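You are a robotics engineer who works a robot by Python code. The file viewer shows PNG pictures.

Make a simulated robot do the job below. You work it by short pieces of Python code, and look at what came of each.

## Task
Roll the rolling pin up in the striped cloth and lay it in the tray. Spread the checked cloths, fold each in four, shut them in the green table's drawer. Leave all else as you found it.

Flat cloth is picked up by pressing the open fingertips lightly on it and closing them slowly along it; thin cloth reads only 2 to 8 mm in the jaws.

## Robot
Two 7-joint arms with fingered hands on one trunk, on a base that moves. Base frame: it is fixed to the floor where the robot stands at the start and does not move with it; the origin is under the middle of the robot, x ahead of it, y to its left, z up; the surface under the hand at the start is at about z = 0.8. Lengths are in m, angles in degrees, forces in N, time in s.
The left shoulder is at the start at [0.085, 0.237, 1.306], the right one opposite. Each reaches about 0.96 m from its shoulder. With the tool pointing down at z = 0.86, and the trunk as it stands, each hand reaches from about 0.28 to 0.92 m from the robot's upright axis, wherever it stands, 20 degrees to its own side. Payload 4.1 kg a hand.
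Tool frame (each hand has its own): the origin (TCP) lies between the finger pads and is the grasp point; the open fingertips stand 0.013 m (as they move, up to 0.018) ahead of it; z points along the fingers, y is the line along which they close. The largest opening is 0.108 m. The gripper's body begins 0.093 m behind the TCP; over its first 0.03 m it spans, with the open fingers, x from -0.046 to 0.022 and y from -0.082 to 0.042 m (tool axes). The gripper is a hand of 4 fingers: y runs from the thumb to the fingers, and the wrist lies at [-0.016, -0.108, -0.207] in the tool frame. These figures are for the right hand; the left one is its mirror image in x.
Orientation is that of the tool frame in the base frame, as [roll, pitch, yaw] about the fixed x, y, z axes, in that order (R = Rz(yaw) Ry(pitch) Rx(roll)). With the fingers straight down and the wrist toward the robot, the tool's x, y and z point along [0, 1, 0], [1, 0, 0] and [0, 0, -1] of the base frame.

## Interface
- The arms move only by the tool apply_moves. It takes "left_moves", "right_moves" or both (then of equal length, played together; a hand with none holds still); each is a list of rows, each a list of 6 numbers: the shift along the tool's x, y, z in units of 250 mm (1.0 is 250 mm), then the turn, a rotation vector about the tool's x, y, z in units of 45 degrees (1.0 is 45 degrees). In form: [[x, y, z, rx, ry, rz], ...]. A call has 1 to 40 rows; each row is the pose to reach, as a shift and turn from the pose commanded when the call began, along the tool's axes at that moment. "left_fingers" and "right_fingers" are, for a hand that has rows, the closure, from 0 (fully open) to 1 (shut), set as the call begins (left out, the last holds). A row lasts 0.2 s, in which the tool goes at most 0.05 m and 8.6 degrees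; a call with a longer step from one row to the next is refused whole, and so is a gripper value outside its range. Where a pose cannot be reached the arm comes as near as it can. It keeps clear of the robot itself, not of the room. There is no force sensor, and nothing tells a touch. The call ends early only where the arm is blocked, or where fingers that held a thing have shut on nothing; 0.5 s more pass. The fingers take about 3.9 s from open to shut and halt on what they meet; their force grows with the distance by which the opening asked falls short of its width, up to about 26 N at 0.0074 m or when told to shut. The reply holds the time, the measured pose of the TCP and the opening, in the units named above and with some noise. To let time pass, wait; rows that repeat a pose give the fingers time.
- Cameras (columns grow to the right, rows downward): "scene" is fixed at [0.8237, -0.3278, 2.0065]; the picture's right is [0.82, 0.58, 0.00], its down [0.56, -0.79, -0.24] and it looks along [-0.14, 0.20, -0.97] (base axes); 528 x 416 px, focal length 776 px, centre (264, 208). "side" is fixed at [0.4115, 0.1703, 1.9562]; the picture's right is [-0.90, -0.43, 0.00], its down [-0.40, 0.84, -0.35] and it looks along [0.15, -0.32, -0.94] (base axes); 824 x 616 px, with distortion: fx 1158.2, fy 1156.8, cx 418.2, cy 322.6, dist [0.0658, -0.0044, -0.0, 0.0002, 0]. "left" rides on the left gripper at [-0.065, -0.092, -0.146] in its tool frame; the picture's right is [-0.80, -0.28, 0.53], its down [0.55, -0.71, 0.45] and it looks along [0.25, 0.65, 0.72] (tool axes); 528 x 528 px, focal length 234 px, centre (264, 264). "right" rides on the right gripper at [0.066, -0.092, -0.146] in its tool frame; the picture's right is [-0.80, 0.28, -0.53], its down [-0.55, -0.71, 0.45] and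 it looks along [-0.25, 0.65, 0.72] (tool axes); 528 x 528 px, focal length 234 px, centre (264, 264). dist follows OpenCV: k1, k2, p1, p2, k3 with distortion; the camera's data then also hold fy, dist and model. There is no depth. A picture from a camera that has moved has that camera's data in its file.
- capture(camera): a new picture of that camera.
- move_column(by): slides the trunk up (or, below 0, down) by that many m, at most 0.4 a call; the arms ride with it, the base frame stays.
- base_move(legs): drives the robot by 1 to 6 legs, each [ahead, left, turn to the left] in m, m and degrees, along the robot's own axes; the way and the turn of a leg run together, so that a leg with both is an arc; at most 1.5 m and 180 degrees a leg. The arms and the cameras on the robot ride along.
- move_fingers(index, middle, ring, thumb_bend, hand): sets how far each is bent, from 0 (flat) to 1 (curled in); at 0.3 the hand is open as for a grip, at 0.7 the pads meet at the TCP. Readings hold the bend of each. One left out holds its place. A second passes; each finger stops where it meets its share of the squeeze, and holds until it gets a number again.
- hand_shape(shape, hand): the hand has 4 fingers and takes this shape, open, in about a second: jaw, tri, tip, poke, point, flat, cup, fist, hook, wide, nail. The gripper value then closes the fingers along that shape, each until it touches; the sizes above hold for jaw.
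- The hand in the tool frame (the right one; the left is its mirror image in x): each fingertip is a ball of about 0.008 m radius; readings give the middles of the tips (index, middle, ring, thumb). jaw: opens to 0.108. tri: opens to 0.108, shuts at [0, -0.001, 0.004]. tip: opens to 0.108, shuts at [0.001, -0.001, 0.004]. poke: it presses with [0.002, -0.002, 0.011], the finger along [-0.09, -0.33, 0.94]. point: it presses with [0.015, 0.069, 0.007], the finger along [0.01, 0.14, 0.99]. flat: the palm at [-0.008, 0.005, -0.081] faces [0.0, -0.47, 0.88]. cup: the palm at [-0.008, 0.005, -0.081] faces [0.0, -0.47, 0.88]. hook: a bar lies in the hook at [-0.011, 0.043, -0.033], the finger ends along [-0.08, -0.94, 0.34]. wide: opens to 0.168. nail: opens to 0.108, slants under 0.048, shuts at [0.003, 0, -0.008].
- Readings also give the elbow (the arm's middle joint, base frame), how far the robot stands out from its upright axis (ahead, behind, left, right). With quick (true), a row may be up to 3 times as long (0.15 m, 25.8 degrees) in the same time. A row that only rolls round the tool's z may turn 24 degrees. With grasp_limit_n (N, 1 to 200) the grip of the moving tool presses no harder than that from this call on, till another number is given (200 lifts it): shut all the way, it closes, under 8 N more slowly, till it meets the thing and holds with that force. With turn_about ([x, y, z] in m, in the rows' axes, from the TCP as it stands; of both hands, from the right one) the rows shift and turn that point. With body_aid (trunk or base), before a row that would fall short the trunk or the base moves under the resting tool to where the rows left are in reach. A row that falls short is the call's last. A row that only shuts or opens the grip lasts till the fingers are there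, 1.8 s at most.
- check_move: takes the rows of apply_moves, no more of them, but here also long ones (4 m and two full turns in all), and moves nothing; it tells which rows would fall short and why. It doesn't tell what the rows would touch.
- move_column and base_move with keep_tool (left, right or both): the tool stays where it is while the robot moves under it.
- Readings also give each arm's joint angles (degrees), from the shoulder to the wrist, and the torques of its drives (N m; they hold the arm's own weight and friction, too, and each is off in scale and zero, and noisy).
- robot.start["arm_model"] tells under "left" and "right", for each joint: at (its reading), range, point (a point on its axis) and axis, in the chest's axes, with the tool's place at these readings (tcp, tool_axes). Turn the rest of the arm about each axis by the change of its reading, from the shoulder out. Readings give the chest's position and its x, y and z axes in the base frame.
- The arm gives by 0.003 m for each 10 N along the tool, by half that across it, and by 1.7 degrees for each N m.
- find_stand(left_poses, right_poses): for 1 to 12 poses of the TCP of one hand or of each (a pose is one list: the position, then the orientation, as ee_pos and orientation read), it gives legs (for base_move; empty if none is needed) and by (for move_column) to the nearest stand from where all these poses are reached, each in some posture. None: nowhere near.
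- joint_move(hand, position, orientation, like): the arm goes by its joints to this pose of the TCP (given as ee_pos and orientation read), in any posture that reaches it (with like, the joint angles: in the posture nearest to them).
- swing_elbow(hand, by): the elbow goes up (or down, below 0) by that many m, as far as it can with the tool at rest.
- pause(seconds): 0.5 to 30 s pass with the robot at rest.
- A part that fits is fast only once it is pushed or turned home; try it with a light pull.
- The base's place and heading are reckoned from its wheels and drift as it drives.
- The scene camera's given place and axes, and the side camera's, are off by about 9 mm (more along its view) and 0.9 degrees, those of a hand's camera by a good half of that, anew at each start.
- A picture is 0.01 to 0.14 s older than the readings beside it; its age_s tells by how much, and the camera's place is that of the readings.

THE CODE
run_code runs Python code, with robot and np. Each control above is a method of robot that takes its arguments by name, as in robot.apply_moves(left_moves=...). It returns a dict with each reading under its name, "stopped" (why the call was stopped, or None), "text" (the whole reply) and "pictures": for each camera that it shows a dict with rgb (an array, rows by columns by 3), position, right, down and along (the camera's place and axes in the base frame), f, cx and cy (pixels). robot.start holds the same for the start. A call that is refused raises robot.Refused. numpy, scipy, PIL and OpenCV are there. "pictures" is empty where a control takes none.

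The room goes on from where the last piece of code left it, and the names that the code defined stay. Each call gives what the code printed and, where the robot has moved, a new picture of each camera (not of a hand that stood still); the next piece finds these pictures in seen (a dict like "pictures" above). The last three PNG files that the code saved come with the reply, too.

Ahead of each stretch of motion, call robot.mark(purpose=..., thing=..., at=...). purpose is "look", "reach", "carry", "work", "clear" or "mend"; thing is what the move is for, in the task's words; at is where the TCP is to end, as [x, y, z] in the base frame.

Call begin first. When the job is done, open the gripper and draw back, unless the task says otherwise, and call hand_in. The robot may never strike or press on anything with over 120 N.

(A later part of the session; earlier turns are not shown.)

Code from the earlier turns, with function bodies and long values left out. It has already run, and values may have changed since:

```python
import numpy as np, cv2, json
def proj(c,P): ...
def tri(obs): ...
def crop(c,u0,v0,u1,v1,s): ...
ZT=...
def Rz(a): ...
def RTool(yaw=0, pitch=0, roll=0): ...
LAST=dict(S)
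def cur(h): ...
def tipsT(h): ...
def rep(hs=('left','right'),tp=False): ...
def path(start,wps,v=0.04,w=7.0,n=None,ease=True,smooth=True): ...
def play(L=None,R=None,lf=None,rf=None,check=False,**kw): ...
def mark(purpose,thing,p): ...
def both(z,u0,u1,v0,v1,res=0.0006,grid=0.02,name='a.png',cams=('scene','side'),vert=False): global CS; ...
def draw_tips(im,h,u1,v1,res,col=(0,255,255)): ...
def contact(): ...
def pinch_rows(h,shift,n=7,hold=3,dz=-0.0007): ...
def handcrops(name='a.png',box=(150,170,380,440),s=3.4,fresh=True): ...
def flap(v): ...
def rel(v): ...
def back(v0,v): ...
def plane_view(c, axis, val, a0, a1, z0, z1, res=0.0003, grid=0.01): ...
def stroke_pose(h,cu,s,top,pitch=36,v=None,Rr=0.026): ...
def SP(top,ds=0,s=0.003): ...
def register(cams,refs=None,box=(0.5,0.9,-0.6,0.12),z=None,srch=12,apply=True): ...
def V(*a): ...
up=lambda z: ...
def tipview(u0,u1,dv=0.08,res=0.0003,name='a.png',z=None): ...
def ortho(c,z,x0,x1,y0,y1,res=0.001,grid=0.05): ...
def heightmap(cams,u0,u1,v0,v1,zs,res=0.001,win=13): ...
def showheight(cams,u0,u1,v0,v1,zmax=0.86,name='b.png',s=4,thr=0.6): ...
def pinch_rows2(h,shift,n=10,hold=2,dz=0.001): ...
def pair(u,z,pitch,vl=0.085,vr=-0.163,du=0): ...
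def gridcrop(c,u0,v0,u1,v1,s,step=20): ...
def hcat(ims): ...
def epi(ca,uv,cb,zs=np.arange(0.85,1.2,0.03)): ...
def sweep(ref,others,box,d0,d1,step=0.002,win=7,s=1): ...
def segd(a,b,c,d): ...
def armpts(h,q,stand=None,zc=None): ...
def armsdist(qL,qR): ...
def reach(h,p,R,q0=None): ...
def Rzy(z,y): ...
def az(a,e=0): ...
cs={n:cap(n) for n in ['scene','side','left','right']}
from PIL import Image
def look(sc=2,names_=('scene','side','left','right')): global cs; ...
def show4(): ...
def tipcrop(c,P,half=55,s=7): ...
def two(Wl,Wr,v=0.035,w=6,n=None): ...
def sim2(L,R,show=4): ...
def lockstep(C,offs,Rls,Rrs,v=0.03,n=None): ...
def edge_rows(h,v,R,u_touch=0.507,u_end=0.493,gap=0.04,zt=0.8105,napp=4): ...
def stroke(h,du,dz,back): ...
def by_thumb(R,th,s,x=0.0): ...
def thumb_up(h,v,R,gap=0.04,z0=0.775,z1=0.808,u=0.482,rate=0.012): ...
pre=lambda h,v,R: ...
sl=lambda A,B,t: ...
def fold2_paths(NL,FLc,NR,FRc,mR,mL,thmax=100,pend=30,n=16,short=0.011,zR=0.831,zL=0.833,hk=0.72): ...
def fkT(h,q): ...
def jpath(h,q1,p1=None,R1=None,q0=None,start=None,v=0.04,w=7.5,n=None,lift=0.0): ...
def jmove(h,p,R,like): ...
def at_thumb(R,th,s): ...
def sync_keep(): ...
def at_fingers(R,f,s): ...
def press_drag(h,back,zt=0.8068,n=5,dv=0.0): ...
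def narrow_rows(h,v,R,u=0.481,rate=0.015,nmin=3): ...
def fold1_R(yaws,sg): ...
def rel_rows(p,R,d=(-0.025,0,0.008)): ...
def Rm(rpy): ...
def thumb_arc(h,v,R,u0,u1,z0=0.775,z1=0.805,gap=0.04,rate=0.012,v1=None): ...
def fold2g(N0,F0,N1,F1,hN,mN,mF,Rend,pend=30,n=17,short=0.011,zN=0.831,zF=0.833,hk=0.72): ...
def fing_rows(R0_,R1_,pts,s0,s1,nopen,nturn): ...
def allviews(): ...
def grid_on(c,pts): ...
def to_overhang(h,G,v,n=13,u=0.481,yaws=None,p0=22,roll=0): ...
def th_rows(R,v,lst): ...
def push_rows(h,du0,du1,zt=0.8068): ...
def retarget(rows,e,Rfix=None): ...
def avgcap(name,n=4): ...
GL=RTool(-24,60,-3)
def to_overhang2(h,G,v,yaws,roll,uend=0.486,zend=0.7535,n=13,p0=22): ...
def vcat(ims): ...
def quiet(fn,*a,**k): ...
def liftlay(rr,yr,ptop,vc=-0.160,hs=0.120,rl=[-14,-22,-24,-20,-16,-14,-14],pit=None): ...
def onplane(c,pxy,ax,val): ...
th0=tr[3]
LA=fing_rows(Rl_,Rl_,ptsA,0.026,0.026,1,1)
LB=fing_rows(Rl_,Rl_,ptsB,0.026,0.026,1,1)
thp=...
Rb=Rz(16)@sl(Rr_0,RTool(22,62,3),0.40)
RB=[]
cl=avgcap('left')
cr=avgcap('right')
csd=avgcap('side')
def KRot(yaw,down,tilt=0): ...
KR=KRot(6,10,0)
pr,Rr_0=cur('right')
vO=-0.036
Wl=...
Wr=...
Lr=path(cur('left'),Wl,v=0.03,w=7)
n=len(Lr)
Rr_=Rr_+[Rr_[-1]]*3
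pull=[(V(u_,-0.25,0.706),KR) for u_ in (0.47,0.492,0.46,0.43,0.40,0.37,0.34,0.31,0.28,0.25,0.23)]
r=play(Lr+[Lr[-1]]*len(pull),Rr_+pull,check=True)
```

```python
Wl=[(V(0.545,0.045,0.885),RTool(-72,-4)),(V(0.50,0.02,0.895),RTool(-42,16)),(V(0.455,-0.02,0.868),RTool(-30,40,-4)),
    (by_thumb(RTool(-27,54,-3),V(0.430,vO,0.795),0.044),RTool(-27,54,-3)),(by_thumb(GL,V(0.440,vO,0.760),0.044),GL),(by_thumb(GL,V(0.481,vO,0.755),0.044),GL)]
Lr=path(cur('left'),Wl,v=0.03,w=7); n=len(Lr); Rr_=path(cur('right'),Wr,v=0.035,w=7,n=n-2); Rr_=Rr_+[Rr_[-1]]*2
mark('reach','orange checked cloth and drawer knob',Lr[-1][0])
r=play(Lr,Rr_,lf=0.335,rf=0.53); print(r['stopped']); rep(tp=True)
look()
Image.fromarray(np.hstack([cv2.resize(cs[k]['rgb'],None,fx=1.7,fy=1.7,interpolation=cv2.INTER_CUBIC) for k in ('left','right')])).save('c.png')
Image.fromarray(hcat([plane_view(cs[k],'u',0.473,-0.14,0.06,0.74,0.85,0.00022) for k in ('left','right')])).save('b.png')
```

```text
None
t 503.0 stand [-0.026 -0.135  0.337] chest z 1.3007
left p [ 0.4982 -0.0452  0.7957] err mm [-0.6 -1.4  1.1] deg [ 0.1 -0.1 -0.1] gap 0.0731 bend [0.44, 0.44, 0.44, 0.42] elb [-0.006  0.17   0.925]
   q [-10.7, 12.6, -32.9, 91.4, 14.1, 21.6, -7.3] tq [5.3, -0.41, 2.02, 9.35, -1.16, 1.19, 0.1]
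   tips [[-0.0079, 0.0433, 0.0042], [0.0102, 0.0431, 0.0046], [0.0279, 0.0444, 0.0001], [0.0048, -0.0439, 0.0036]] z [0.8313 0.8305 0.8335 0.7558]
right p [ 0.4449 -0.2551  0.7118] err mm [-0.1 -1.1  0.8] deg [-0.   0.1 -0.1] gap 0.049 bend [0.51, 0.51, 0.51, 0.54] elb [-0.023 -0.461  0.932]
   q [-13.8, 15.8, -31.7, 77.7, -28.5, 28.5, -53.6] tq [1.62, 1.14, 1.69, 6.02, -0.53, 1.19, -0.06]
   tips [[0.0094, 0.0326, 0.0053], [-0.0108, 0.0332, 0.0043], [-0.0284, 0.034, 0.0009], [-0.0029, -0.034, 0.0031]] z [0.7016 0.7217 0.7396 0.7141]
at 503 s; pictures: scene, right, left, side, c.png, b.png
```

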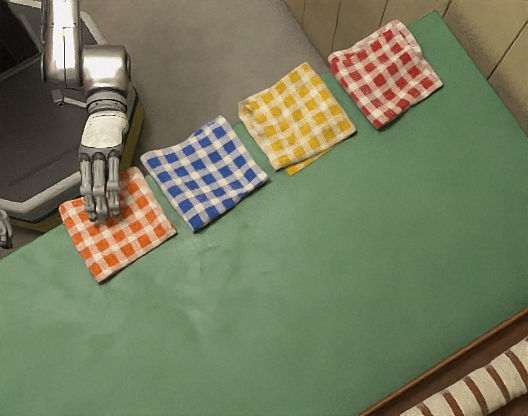

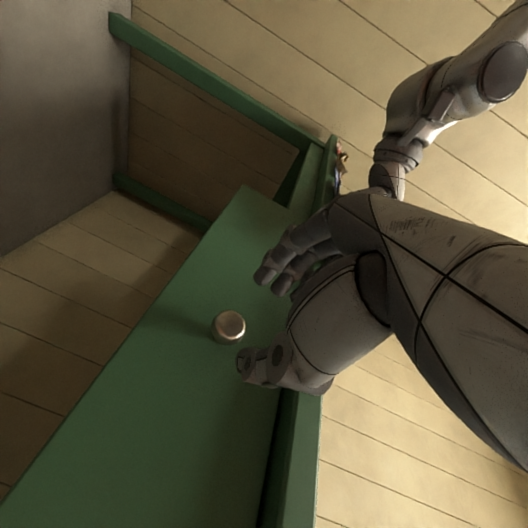

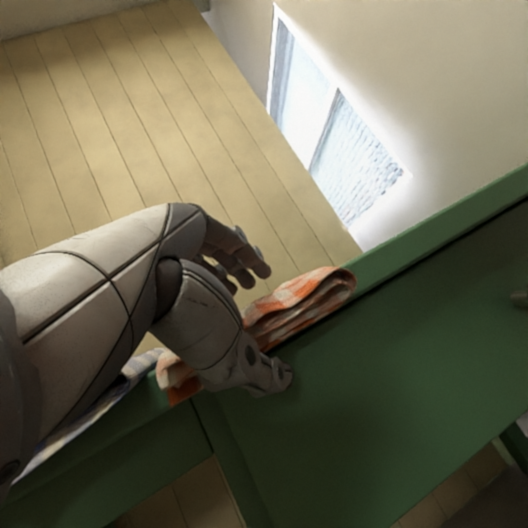

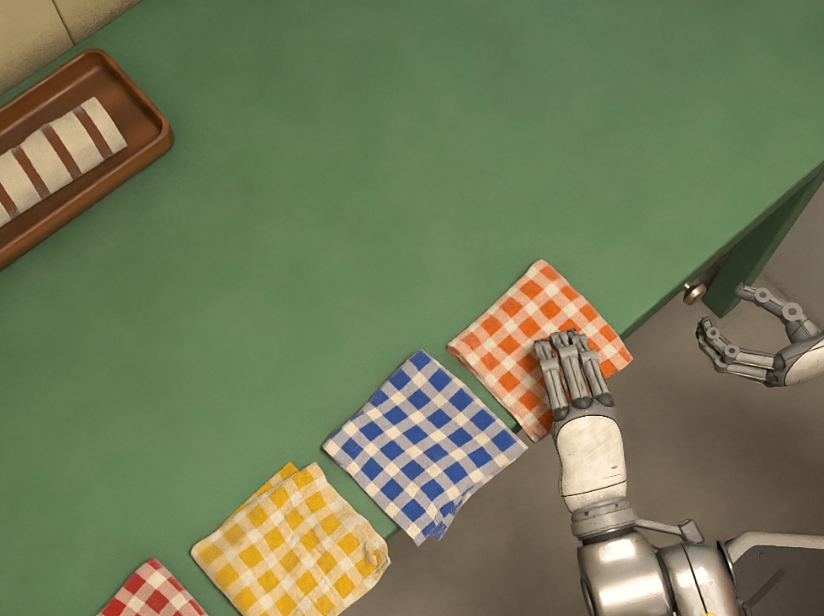

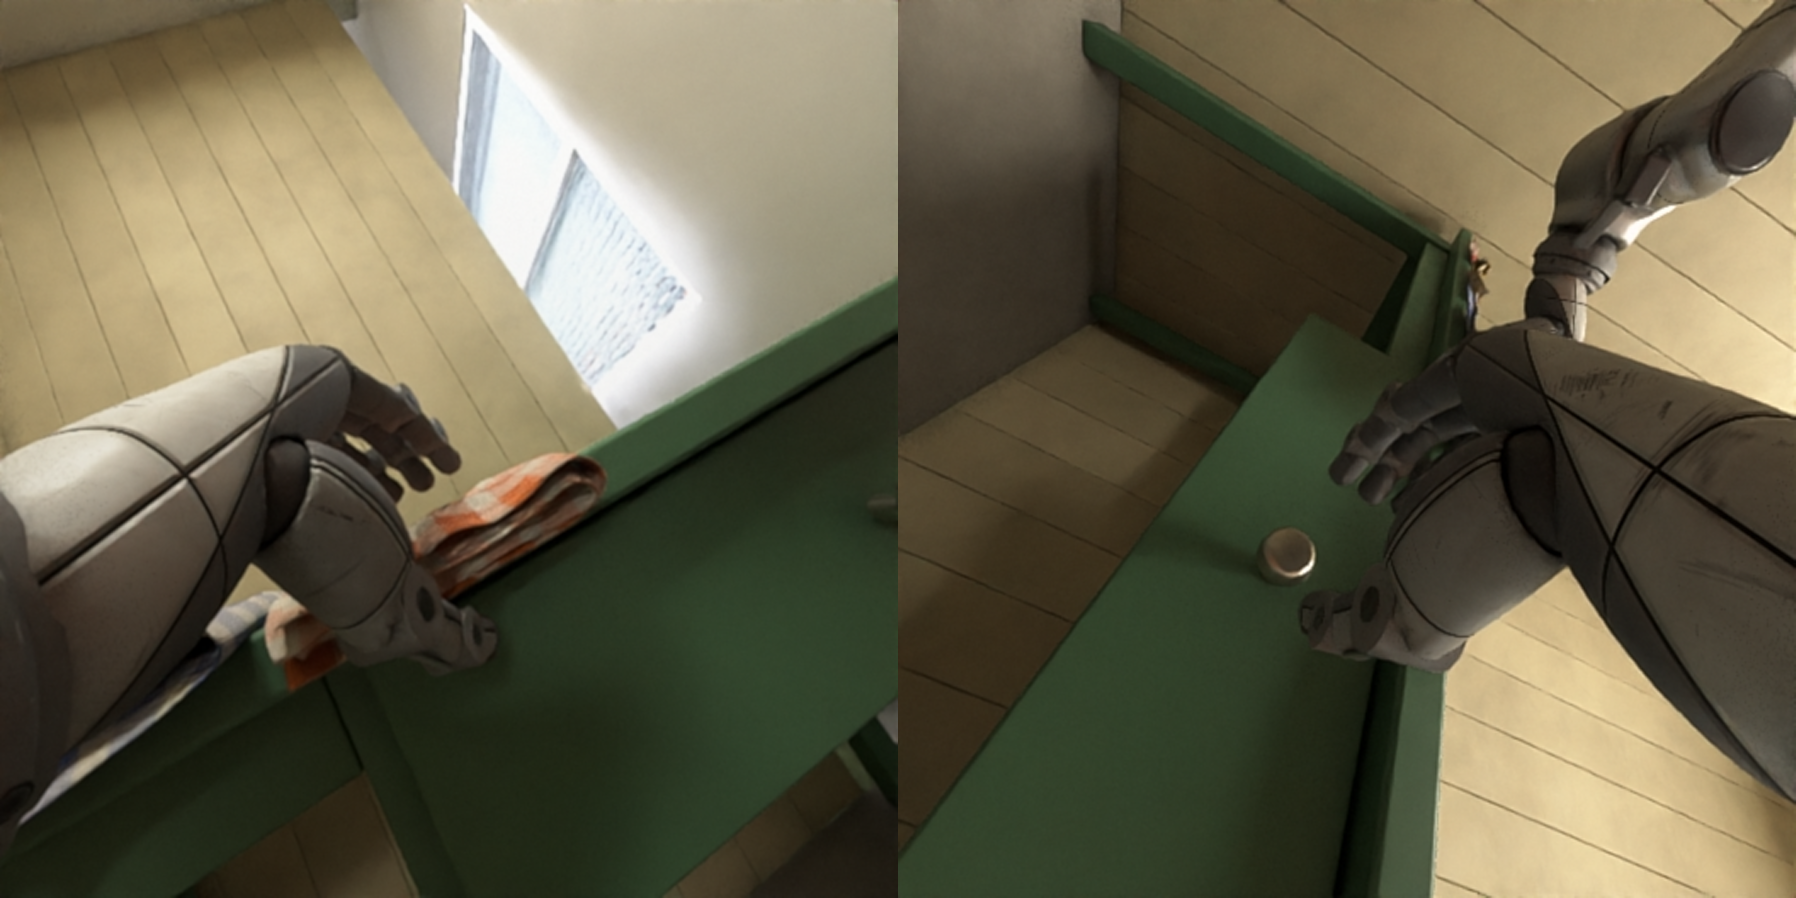

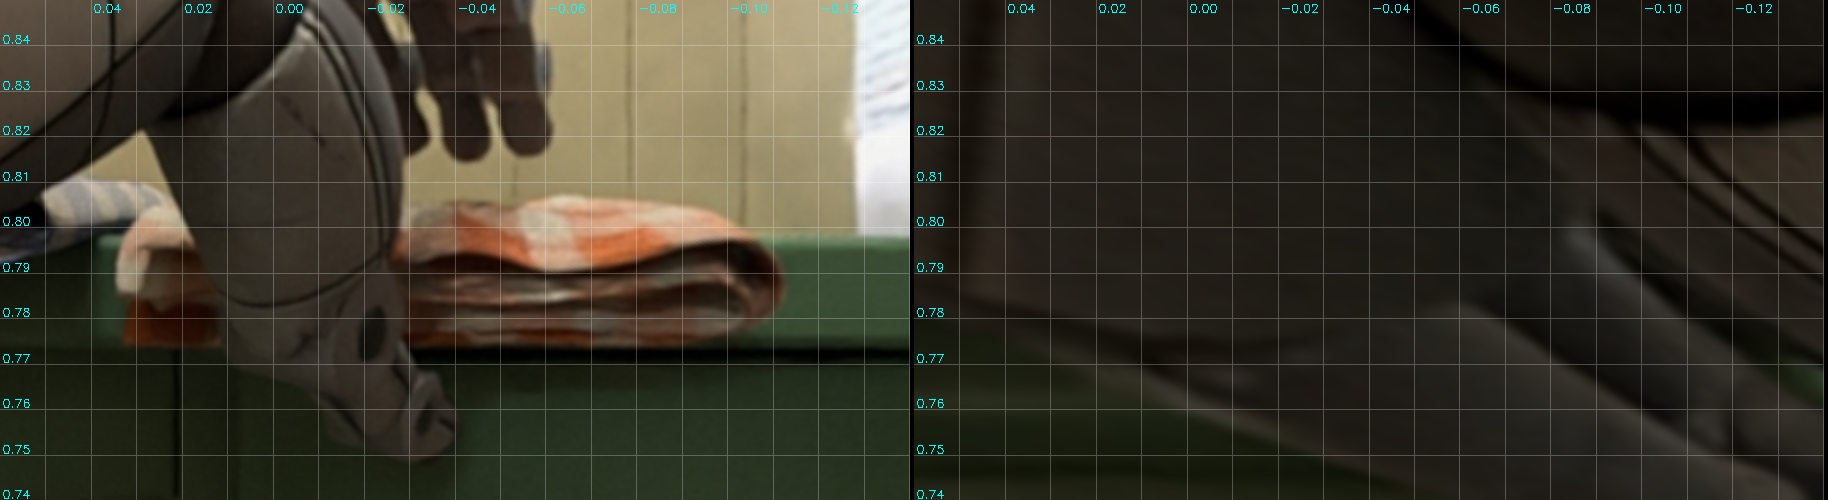

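```python
cr=avgcap('right'); csd=avgcap('side'); cl=avgcap('left')
def ring(c,ctr,rad,box,s,col=(0,255,255),im=None):
    a=np.linspace(0,2*np.pi,60); P=np.array(ctr)+np.stack([0*a,np.cos(a),np.sin(a)],1)*rad
    uv,_=proj(c,P); q=((uv-np.array(box[:2])+0.5)*s-0.5).astype(np.int32)
    if im is None: im=crop(c,*box,s)
    cv2.polylines(im,[q],True,col,1); return im
Pk=tri([(cr,(229.8,325.5)),(csd,(697.0,295.8))]); print(Pk)
Pk=np.array(Pk[0]) if isinstance(Pk,tuple) else np.array(Pk)
ims=[]
for c_,box,s in ((cr,(195,290,265,360),9),(csd,(665,260,735,330),9),(cl,(468,265,528,335),9)):
    im=ring(c_,Pk,0.0125,box,s); im=ring(c_,Pk+V(0.007,0,0),0.015,box,s,(255,255,0),im); im=ring(c_,V(0.508,Pk[1],Pk[2]),0.005,box,s,(255,0,255),im); ims.append(im)
Image.fromarray(hcat(ims)).save('a.png')
Image.fromarray(hcat([np.array(tipcrop(csd,tipsT('right'),half=70,s=5)),plane_view(cr,'u',0.508,-0.55,0.06,0.58,0.82,0.0006,0.02)])).save('b.png')
```

```text
(array([ 0.4816, -0.2559,  0.6975]), [array([-0. ,  0.1]), array([0. , 0.1])])
at 503 s; pictures: a.png, b.png
```

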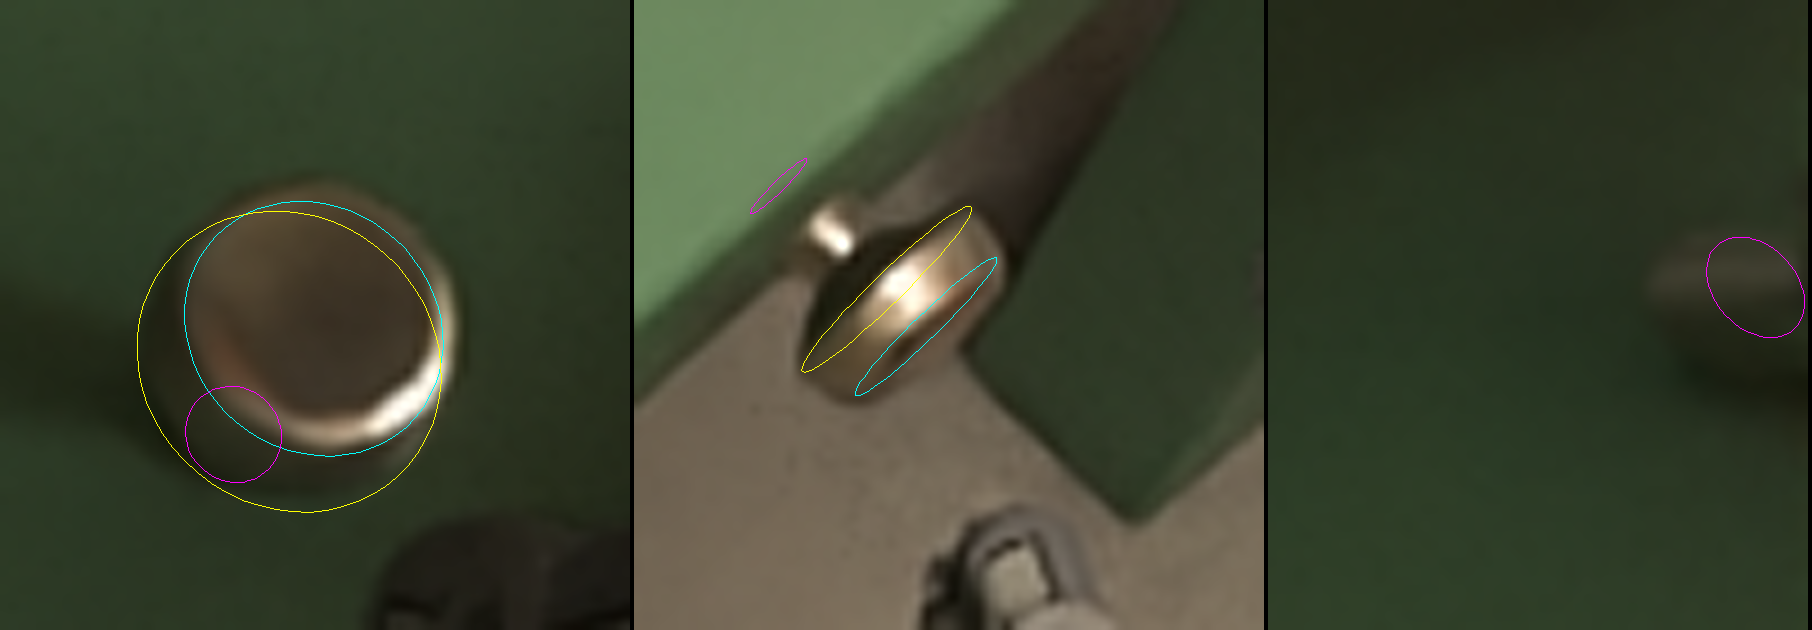

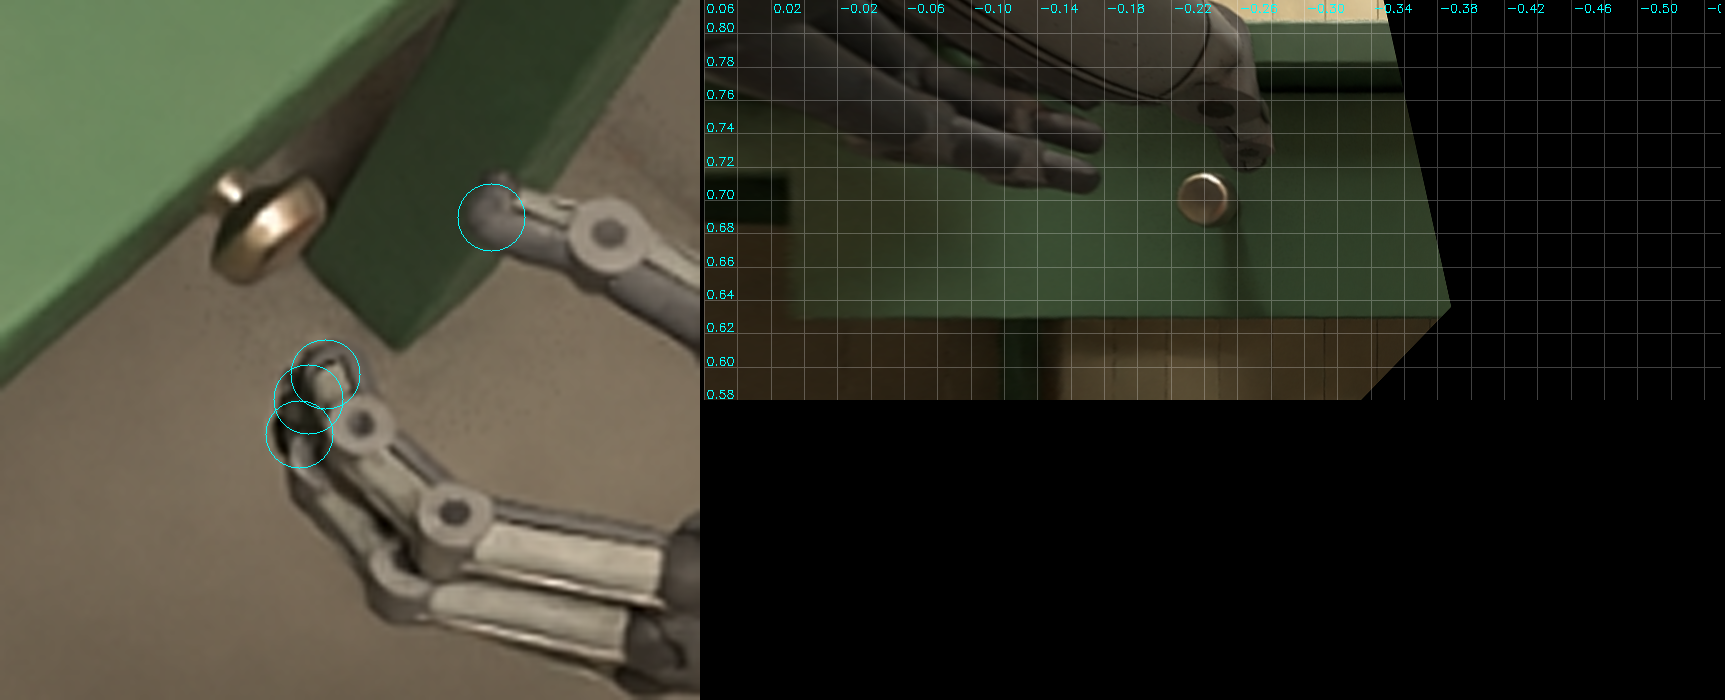

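```python
Lr=thumb_arc('left',vO,GL,0.4805,0.4785,z0=0.755,z1=0.808,gap=0.073,rate=0.0115); n=len(Lr)
KP=V(0.4915,-0.2540,0.698)
Rr_=path(cur('right'),[(V(0.468,-0.2555,0.701),KR),(KP,KR)],v=0.01,n=10); Rr_=Rr_+[Rr_[-1]]*(n-len(Rr_))
mark('reach','orange checked cloth and drawer knob',Lr[-1][0])
r=play(Lr,Rr_,lf=1,grasp_limit_n=7); print(r['stopped']); rep(tp=True)
look()
Image.fromarray(np.hstack([crop(cs['left'],120,200,420,440,3),crop(cs['right'],150,200,390,440,3)])).save('c.png')
Image.fromarray(hcat([np.array(tipcrop(cs['side'],tipsT('right'),half=70,s=5)),ortho(cs['side'],ZT+0.006,0.43,0.66,-0.16,0.09,0.0004,0.02)])).save('b.png')
```

```text
None
t 507.2 stand [-0.026 -0.135  0.337] chest z 1.3007
left p [ 0.4779 -0.0372  0.8155] err mm [-1.1 -1.2  0.8] deg [ 0.1 -0.1 -0.1] gap 0.0 bend [0.71, 0.71, 0.72, 0.7] elb [-0.032  0.177  0.93 ]
   q [-14.3, 13.9, -32.4, 97.7, 12.8, 18.9, -6.9] tq [4.48, -0.03, 1.32, 8.9, -0.89, 1.12, 0.06]
   tips [[-0.0102, 0.0023, 0.0045], [0.0098, 0.0019, 0.005], [0.0271, 0.0008, 0.0], [0.0, -0.0148, 0.004]] z [0.8155 0.8144 0.8156 0.8007]
right p [ 0.4906 -0.2551  0.6986] err mm [-0.9 -1.1  0.6] deg [-0.   0.1 -0.1] gap 0.049 bend [0.51, 0.51, 0.51, 0.54] elb [ 0.024 -0.453  0.925]
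   q [-7.2, 14.3, -31.2, 69.7, -26.6, 30.2, -53.5] tq [3.97, 0.51, 1.72, 5.87, -0.5, 1.17, -0.08]
   tips [[0.0094, 0.0326, 0.0053], [-0.0108, 0.0332, 0.0043], [-0.0284, 0.034, 0.0009], [-0.0029, -0.034, 0.0031]] z [0.6884 0.7085 0.7264 0.7009]
at 507 s; pictures: scene, right, left, side, c.png, b.png
```

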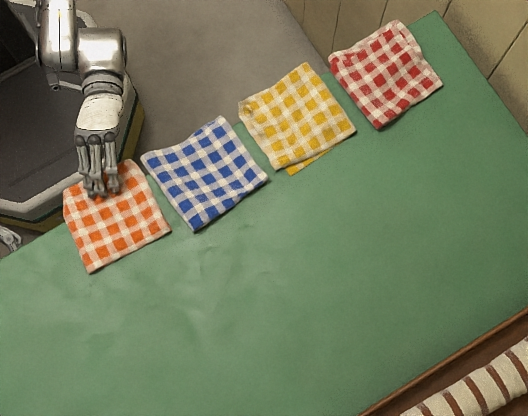

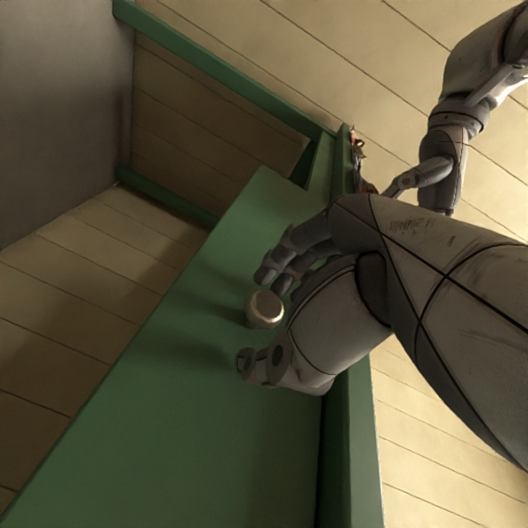

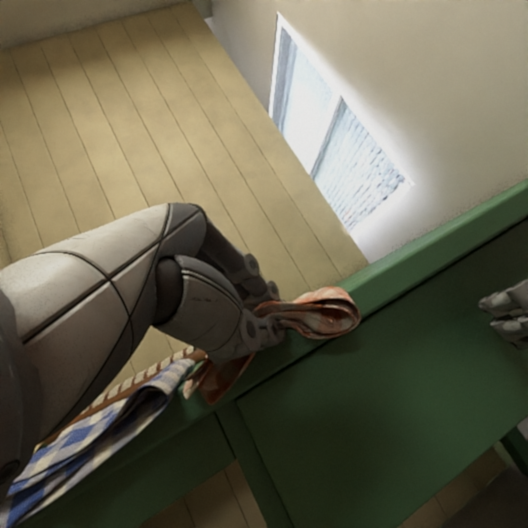

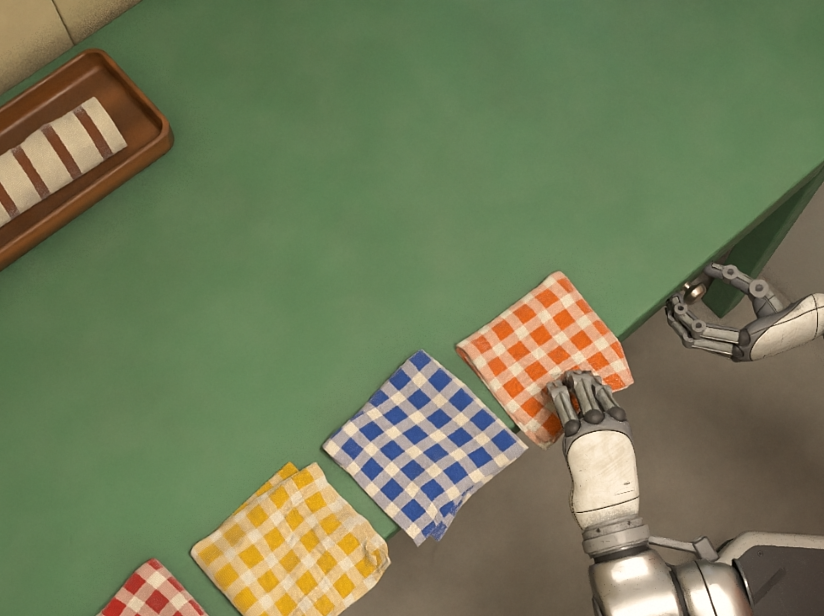

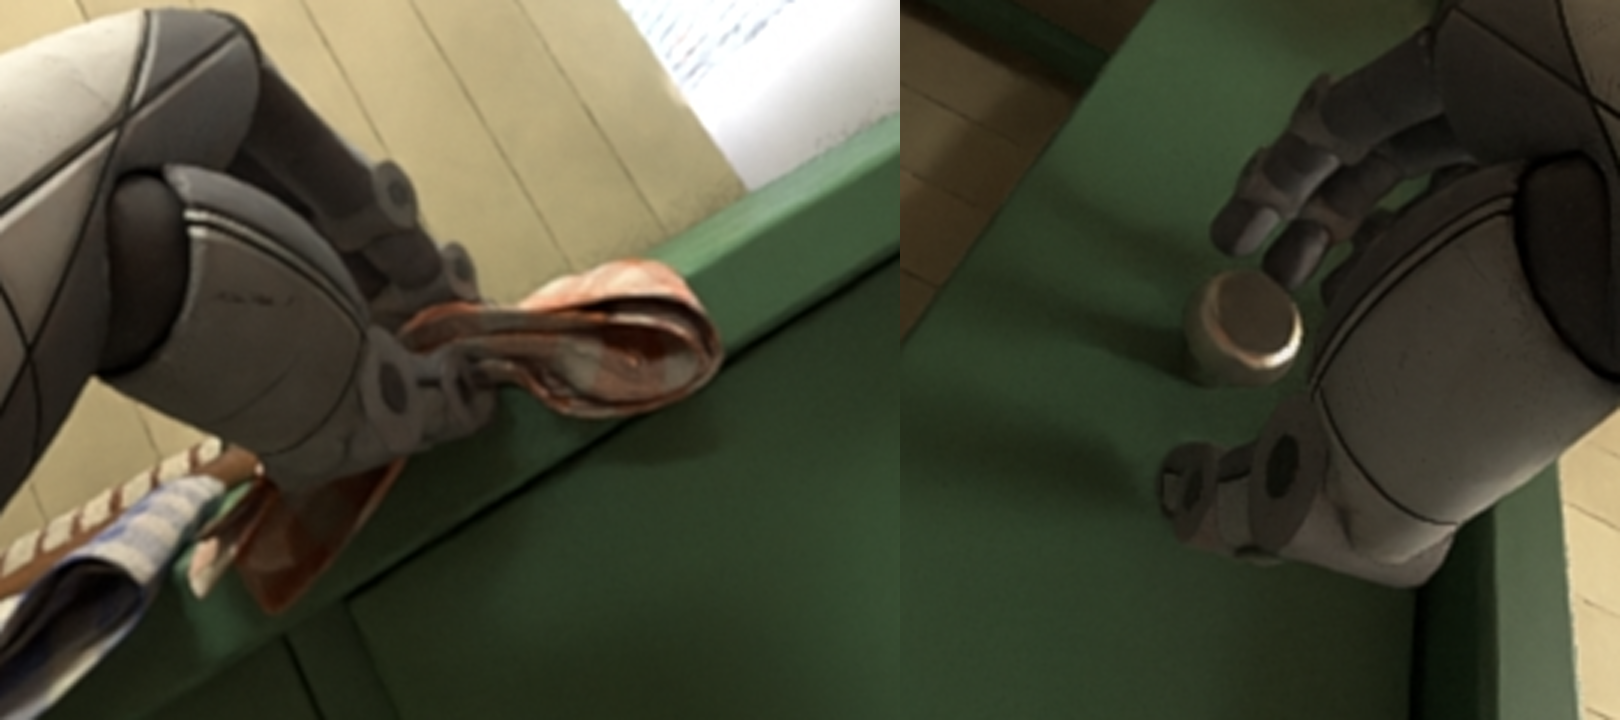

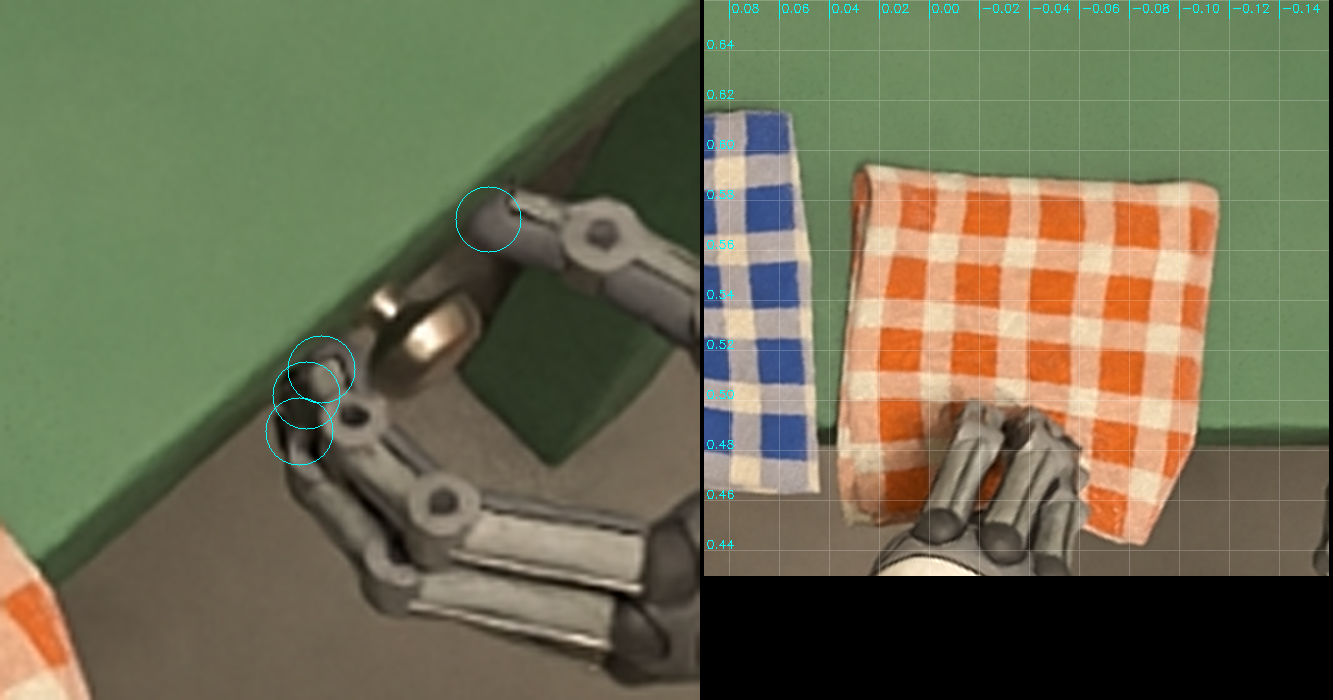

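```python
pl,Rl_=cur('left')
HLp=RTool(0,14,-18)
Wl=[(V(0.487,-0.039,0.86),sl(Rl_,HLp,0.2)),(V(0.50,-0.047,0.925),sl(Rl_,HLp,0.7)),(V(0.485,-0.06,0.965),HLp)]
Lr=path(cur('left'),Wl,v=0.025,w=6); n=len(Lr); print(n)
Rr_=[cur('right')]*n
sim2(Lr,Rr_,show=3)
r=play(Lr,Rr_,check=True)
if 'every row is in reach' in r['text']:
    mark('carry','orange checked cloth',Lr[-1][0])
    r=play(Lr,Rr_,lf=1,rf=1,grasp_limit_n=12); print(r['stopped']); rep(tp=True)
    look()
    Image.fromarray(np.hstack([cv2.resize(cs[k]['rgb'],None,fx=1.7,fy=1.7,interpolation=cv2.INTER_CUBIC) for k in ('left','right')])).save('c.png')
    Image.fromarray(hcat([np.array(tipcrop(cs['side'],tipsT('right'),half=70,s=5)),plane_view(cs['left'],'u',0.49,-0.18,0.06,0.80,1.02,0.0003,0.01)])).save('b.png')
```

```text
10
0 [ 0.481 -0.037  0.828] err 0.000 [-15  13 -31 102  13  12  -6] elb [-0.037  0.17   0.929]
3 [ 0.494 -0.042  0.887] err 0.000 [-16   1 -23 119   7 -24  -1] elb [-0.039  0.096  0.924]
6 [ 0.5   -0.048  0.931] err 0.000 [ -9 -10 -20 127  -3 -57   7] elb [0.013 0.03  0.924]
9 [ 0.485 -0.06   0.965] err 0.000 [ -2 -16 -20 131 -11 -79  12] elb [ 0.058 -0.01   0.934]
0 [ 0.492 -0.254  0.698] err 0.000 [ -7  14 -31  69 -26  30 -53] elb [ 0.025 -0.452  0.924]
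3 [ 0.492 -0.254  0.698] err 0.000 [ -7  14 -31  69 -26  30 -53] elb [ 0.025 -0.452  0.924]
6 [ 0.492 -0.254  0.698] err 0.000 [ -7  14 -31  69 -26  30 -53] elb [ 0.025 -0.452  0.924]
9 [ 0.492 -0.254  0.698] err 0.000 [ -7  14 -31  69 -26  30 -53] elb [ 0.025 -0.452  0.924]
min arm dist 0.283
every row is in reach
left fingertips at the last pose, as now bent (base frame): [[0.417, -0.264, 0.965], [0.426, -0.248, 0.958], [0.432, -0.231, 0.957], [0.407, -0.249, 0.958]]
right fingertips at the last pose, as now bent (base frame): [[0.363, -0.403, 0.689], [0.365, -0.404, 0.707], [0.365, -0.403, 0.726], [0.343, -0.467, 0.701]]
None
t 509.7 stand [-0.026 -0.135  0.337] chest z 1.3002
left p [ 0.4846 -0.0615  0.9649] err mm [-0.4 -1.5 -0.1] deg [ 0.1 -0.1 -0. ] gap 0.0 bend [0.71, 0.71, 0.72, 0.69] elb [0.077 0.093 0.917]
   q [1.0, 0.8, -29.9, 131.8, -9.1, -79.2, 31.5] tq [9.52, -4.62, -0.1, 8.4, -1.01, 0.99, 0.06]
   tips [[-0.0088, 0.0023, 0.004], [0.0101, 0.002, 0.0047], [0.0271, 0.0008, 0.0], [-0.0001, -0.0131, 0.0035]] z [0.9644 0.958  0.957  0.9585]
right p [ 0.4933 -0.2555  0.6988] err mm [ 1.8 -1.5  0.8] deg [-0.1 -0.  -0.1] gap 0.0113 bend [0.62, 0.67, 0.7, 0.66] elb [ 0.026 -0.454  0.924]
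   q [-7.0, 14.3, -31.2, 69.7, -26.6, 30.0, -53.4] tq [1.7, 1.29, 0.62, 5.09, -0.72, 1.19, 0.01]
   tips [[0.0085, 0.019, 0.0054], [-0.0099, 0.0097, 0.0048], [-0.0271, 0.0064, -0.0001], [-0.0001, -0.0139, 0.0022]] z [0.6895 0.7077 0.7255 0.6985]
at 510 s; pictures: scene, right, left, side, c.png, b.png
```

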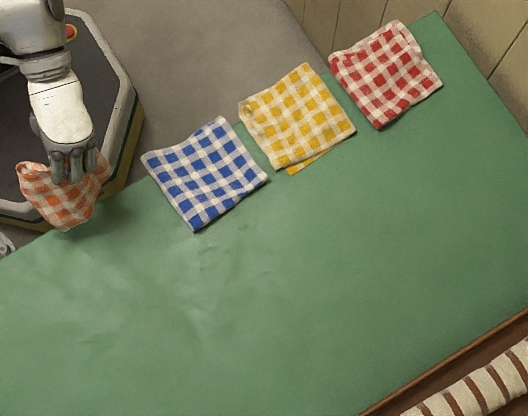

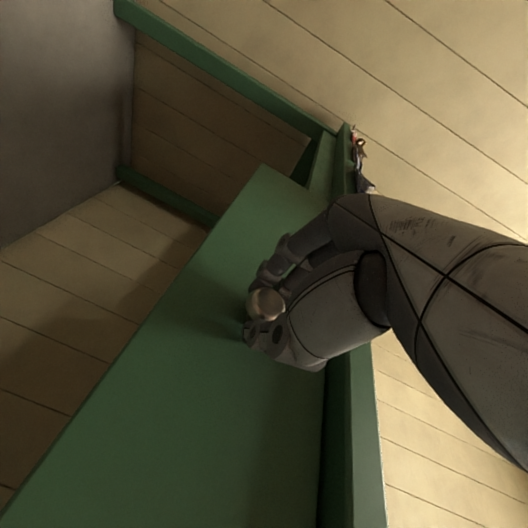

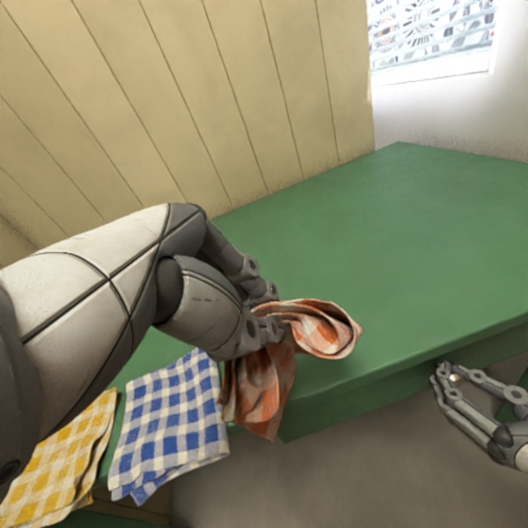

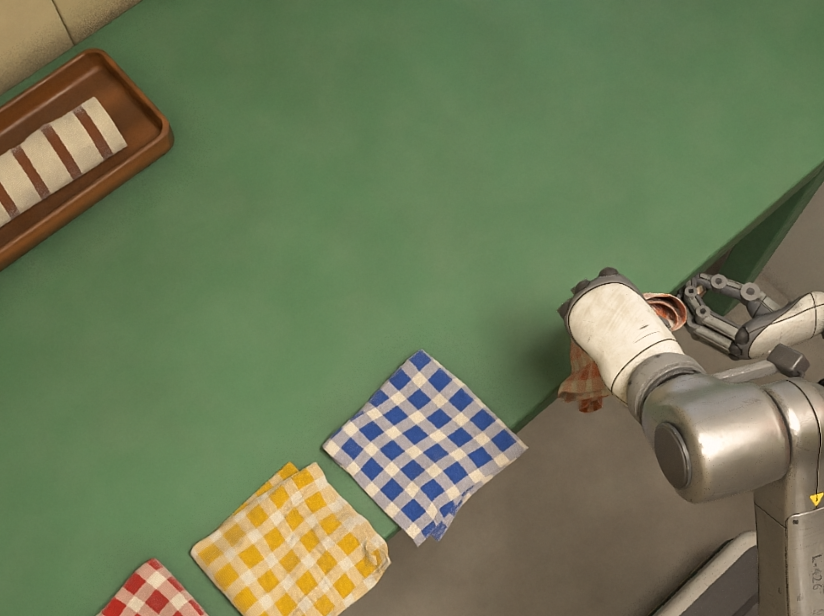

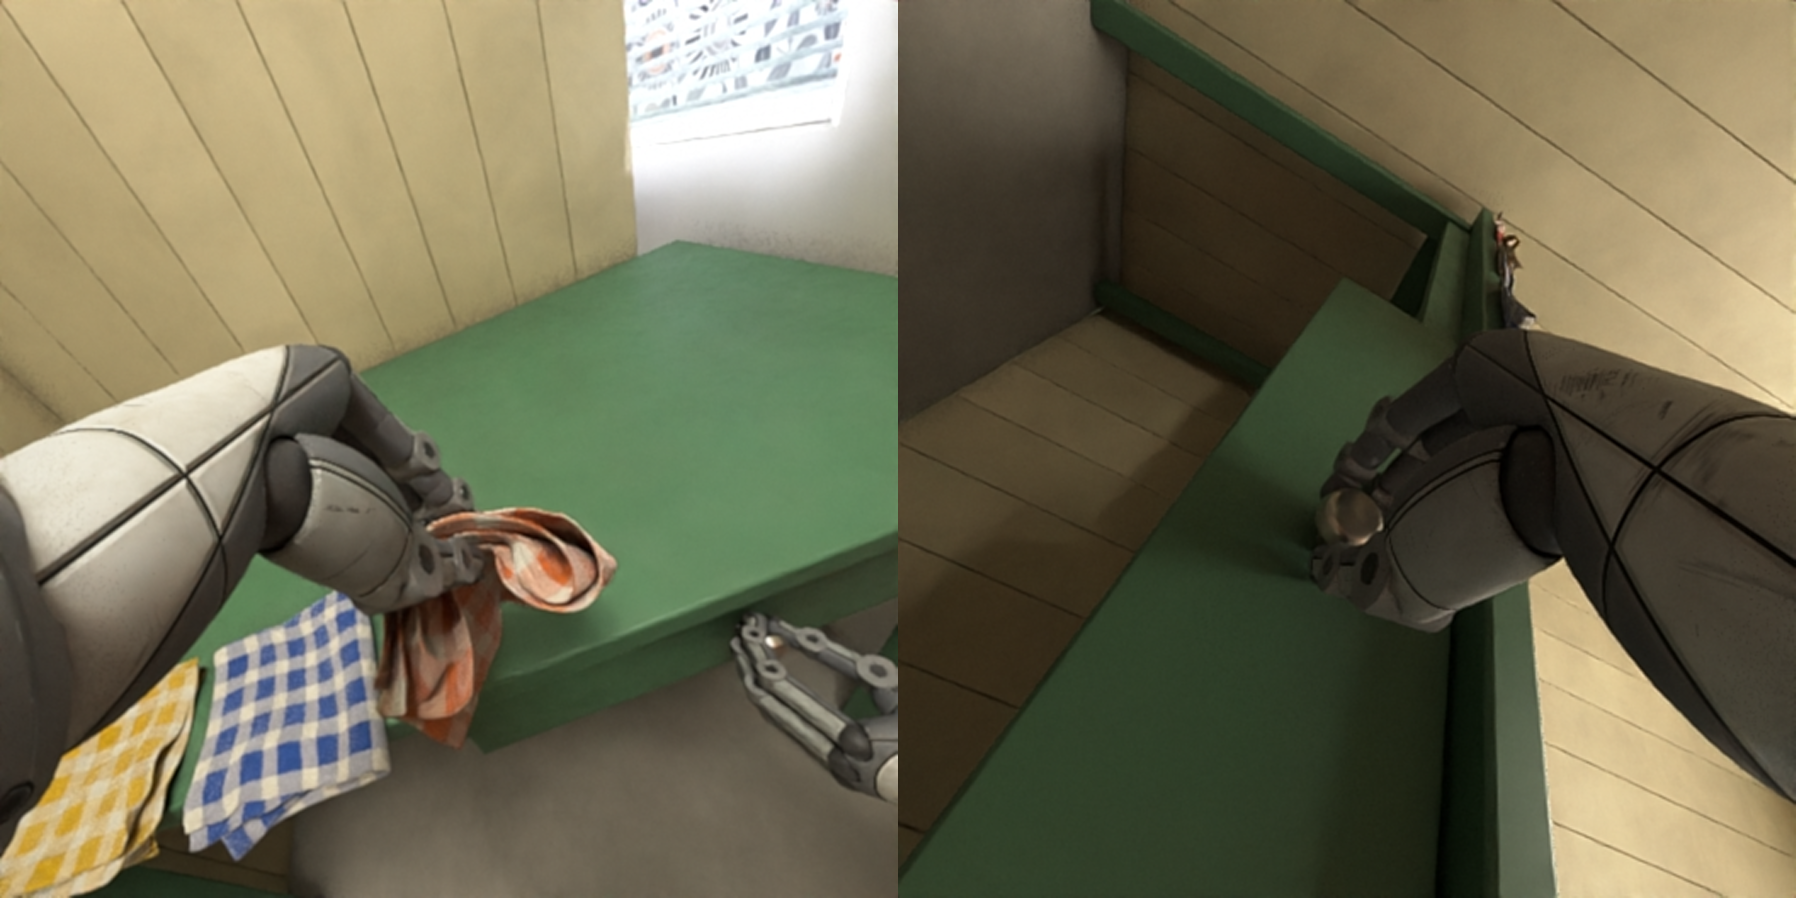

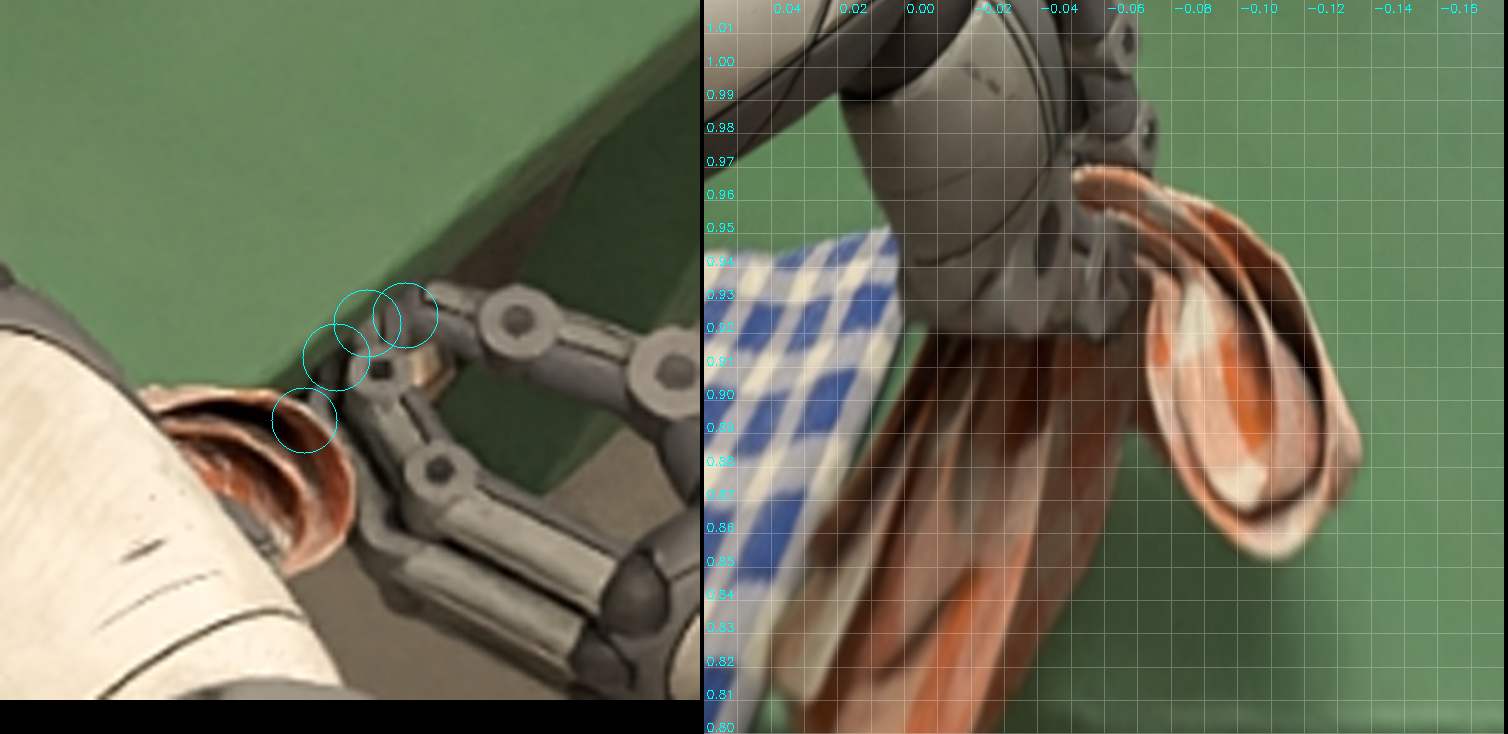

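```python
pr,Rr_0=cur('right')
tq0=np.array(LAST['right_joint torques'])
Rr_=[(pr+V(-d,0,0),Rr_0) for d in (0.002,0.006,0.012,0.022,0.036,0.054,0.074,0.092,0.104,0.110)]
mark('work',"green table's drawer",Rr_[-1][0])
r=play(None,Rr_,rf=1,grasp_limit_n=200); print(r['stopped']); rep(tp=True)
look()
Image.fromarray(np.hstack([cv2.resize(cs[k]['rgb'],None,fx=1.7,fy=1.7,interpolation=cv2.INTER_CUBIC) for k in ('left','right')])).save('c.png')
```

```text
None
t 512.6 stand [-0.026 -0.135  0.337] chest z 1.3011
left p [ 0.4846 -0.0614  0.9648] err mm [-0.4 -1.4 -0.2] deg [ 0.1 -0.1  0.1] gap 0.0 bend [0.71, 0.71, 0.72, 0.69] elb [0.075 0.094 0.918]
   q [0.8, 0.7, -29.9, 131.8, -9.2, -79.1, 31.4] tq [8.87, -3.41, -0.09, 7.9, -0.89, 1.22, 0.24]
   tips [[-0.0088, 0.0023, 0.004], [0.0101, 0.002, 0.0047], [0.0271, 0.0008, 0.0], [-0.0001, -0.0131, 0.0035]] z [0.9643 0.9579 0.9569 0.9584]
right p [ 0.3896 -0.2558  0.6996] err mm [ 8.1 -1.8  1.6] deg [ 0.1 -0.3 -0.1] gap 0.0092 bend [0.62, 0.68, 0.7, 0.66] elb [-0.066 -0.456  0.941]
   q [-20.1, 15.4, -31.8, 78.9, -27.4, 31.9, -59.0] tq [-6.56, 1.89, -4.14, 2.56, -1.86, 1.16, 0.36]
   tips [[0.0101, 0.0186, 0.0049], [-0.0088, 0.0093, 0.0056], [-0.0271, 0.0064, -0.0001], [0.0, -0.0122, 0.0025]] z [0.6889 0.7073 0.7263 0.6992]
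at 513 s; pictures: scene, right, side, c.png
```

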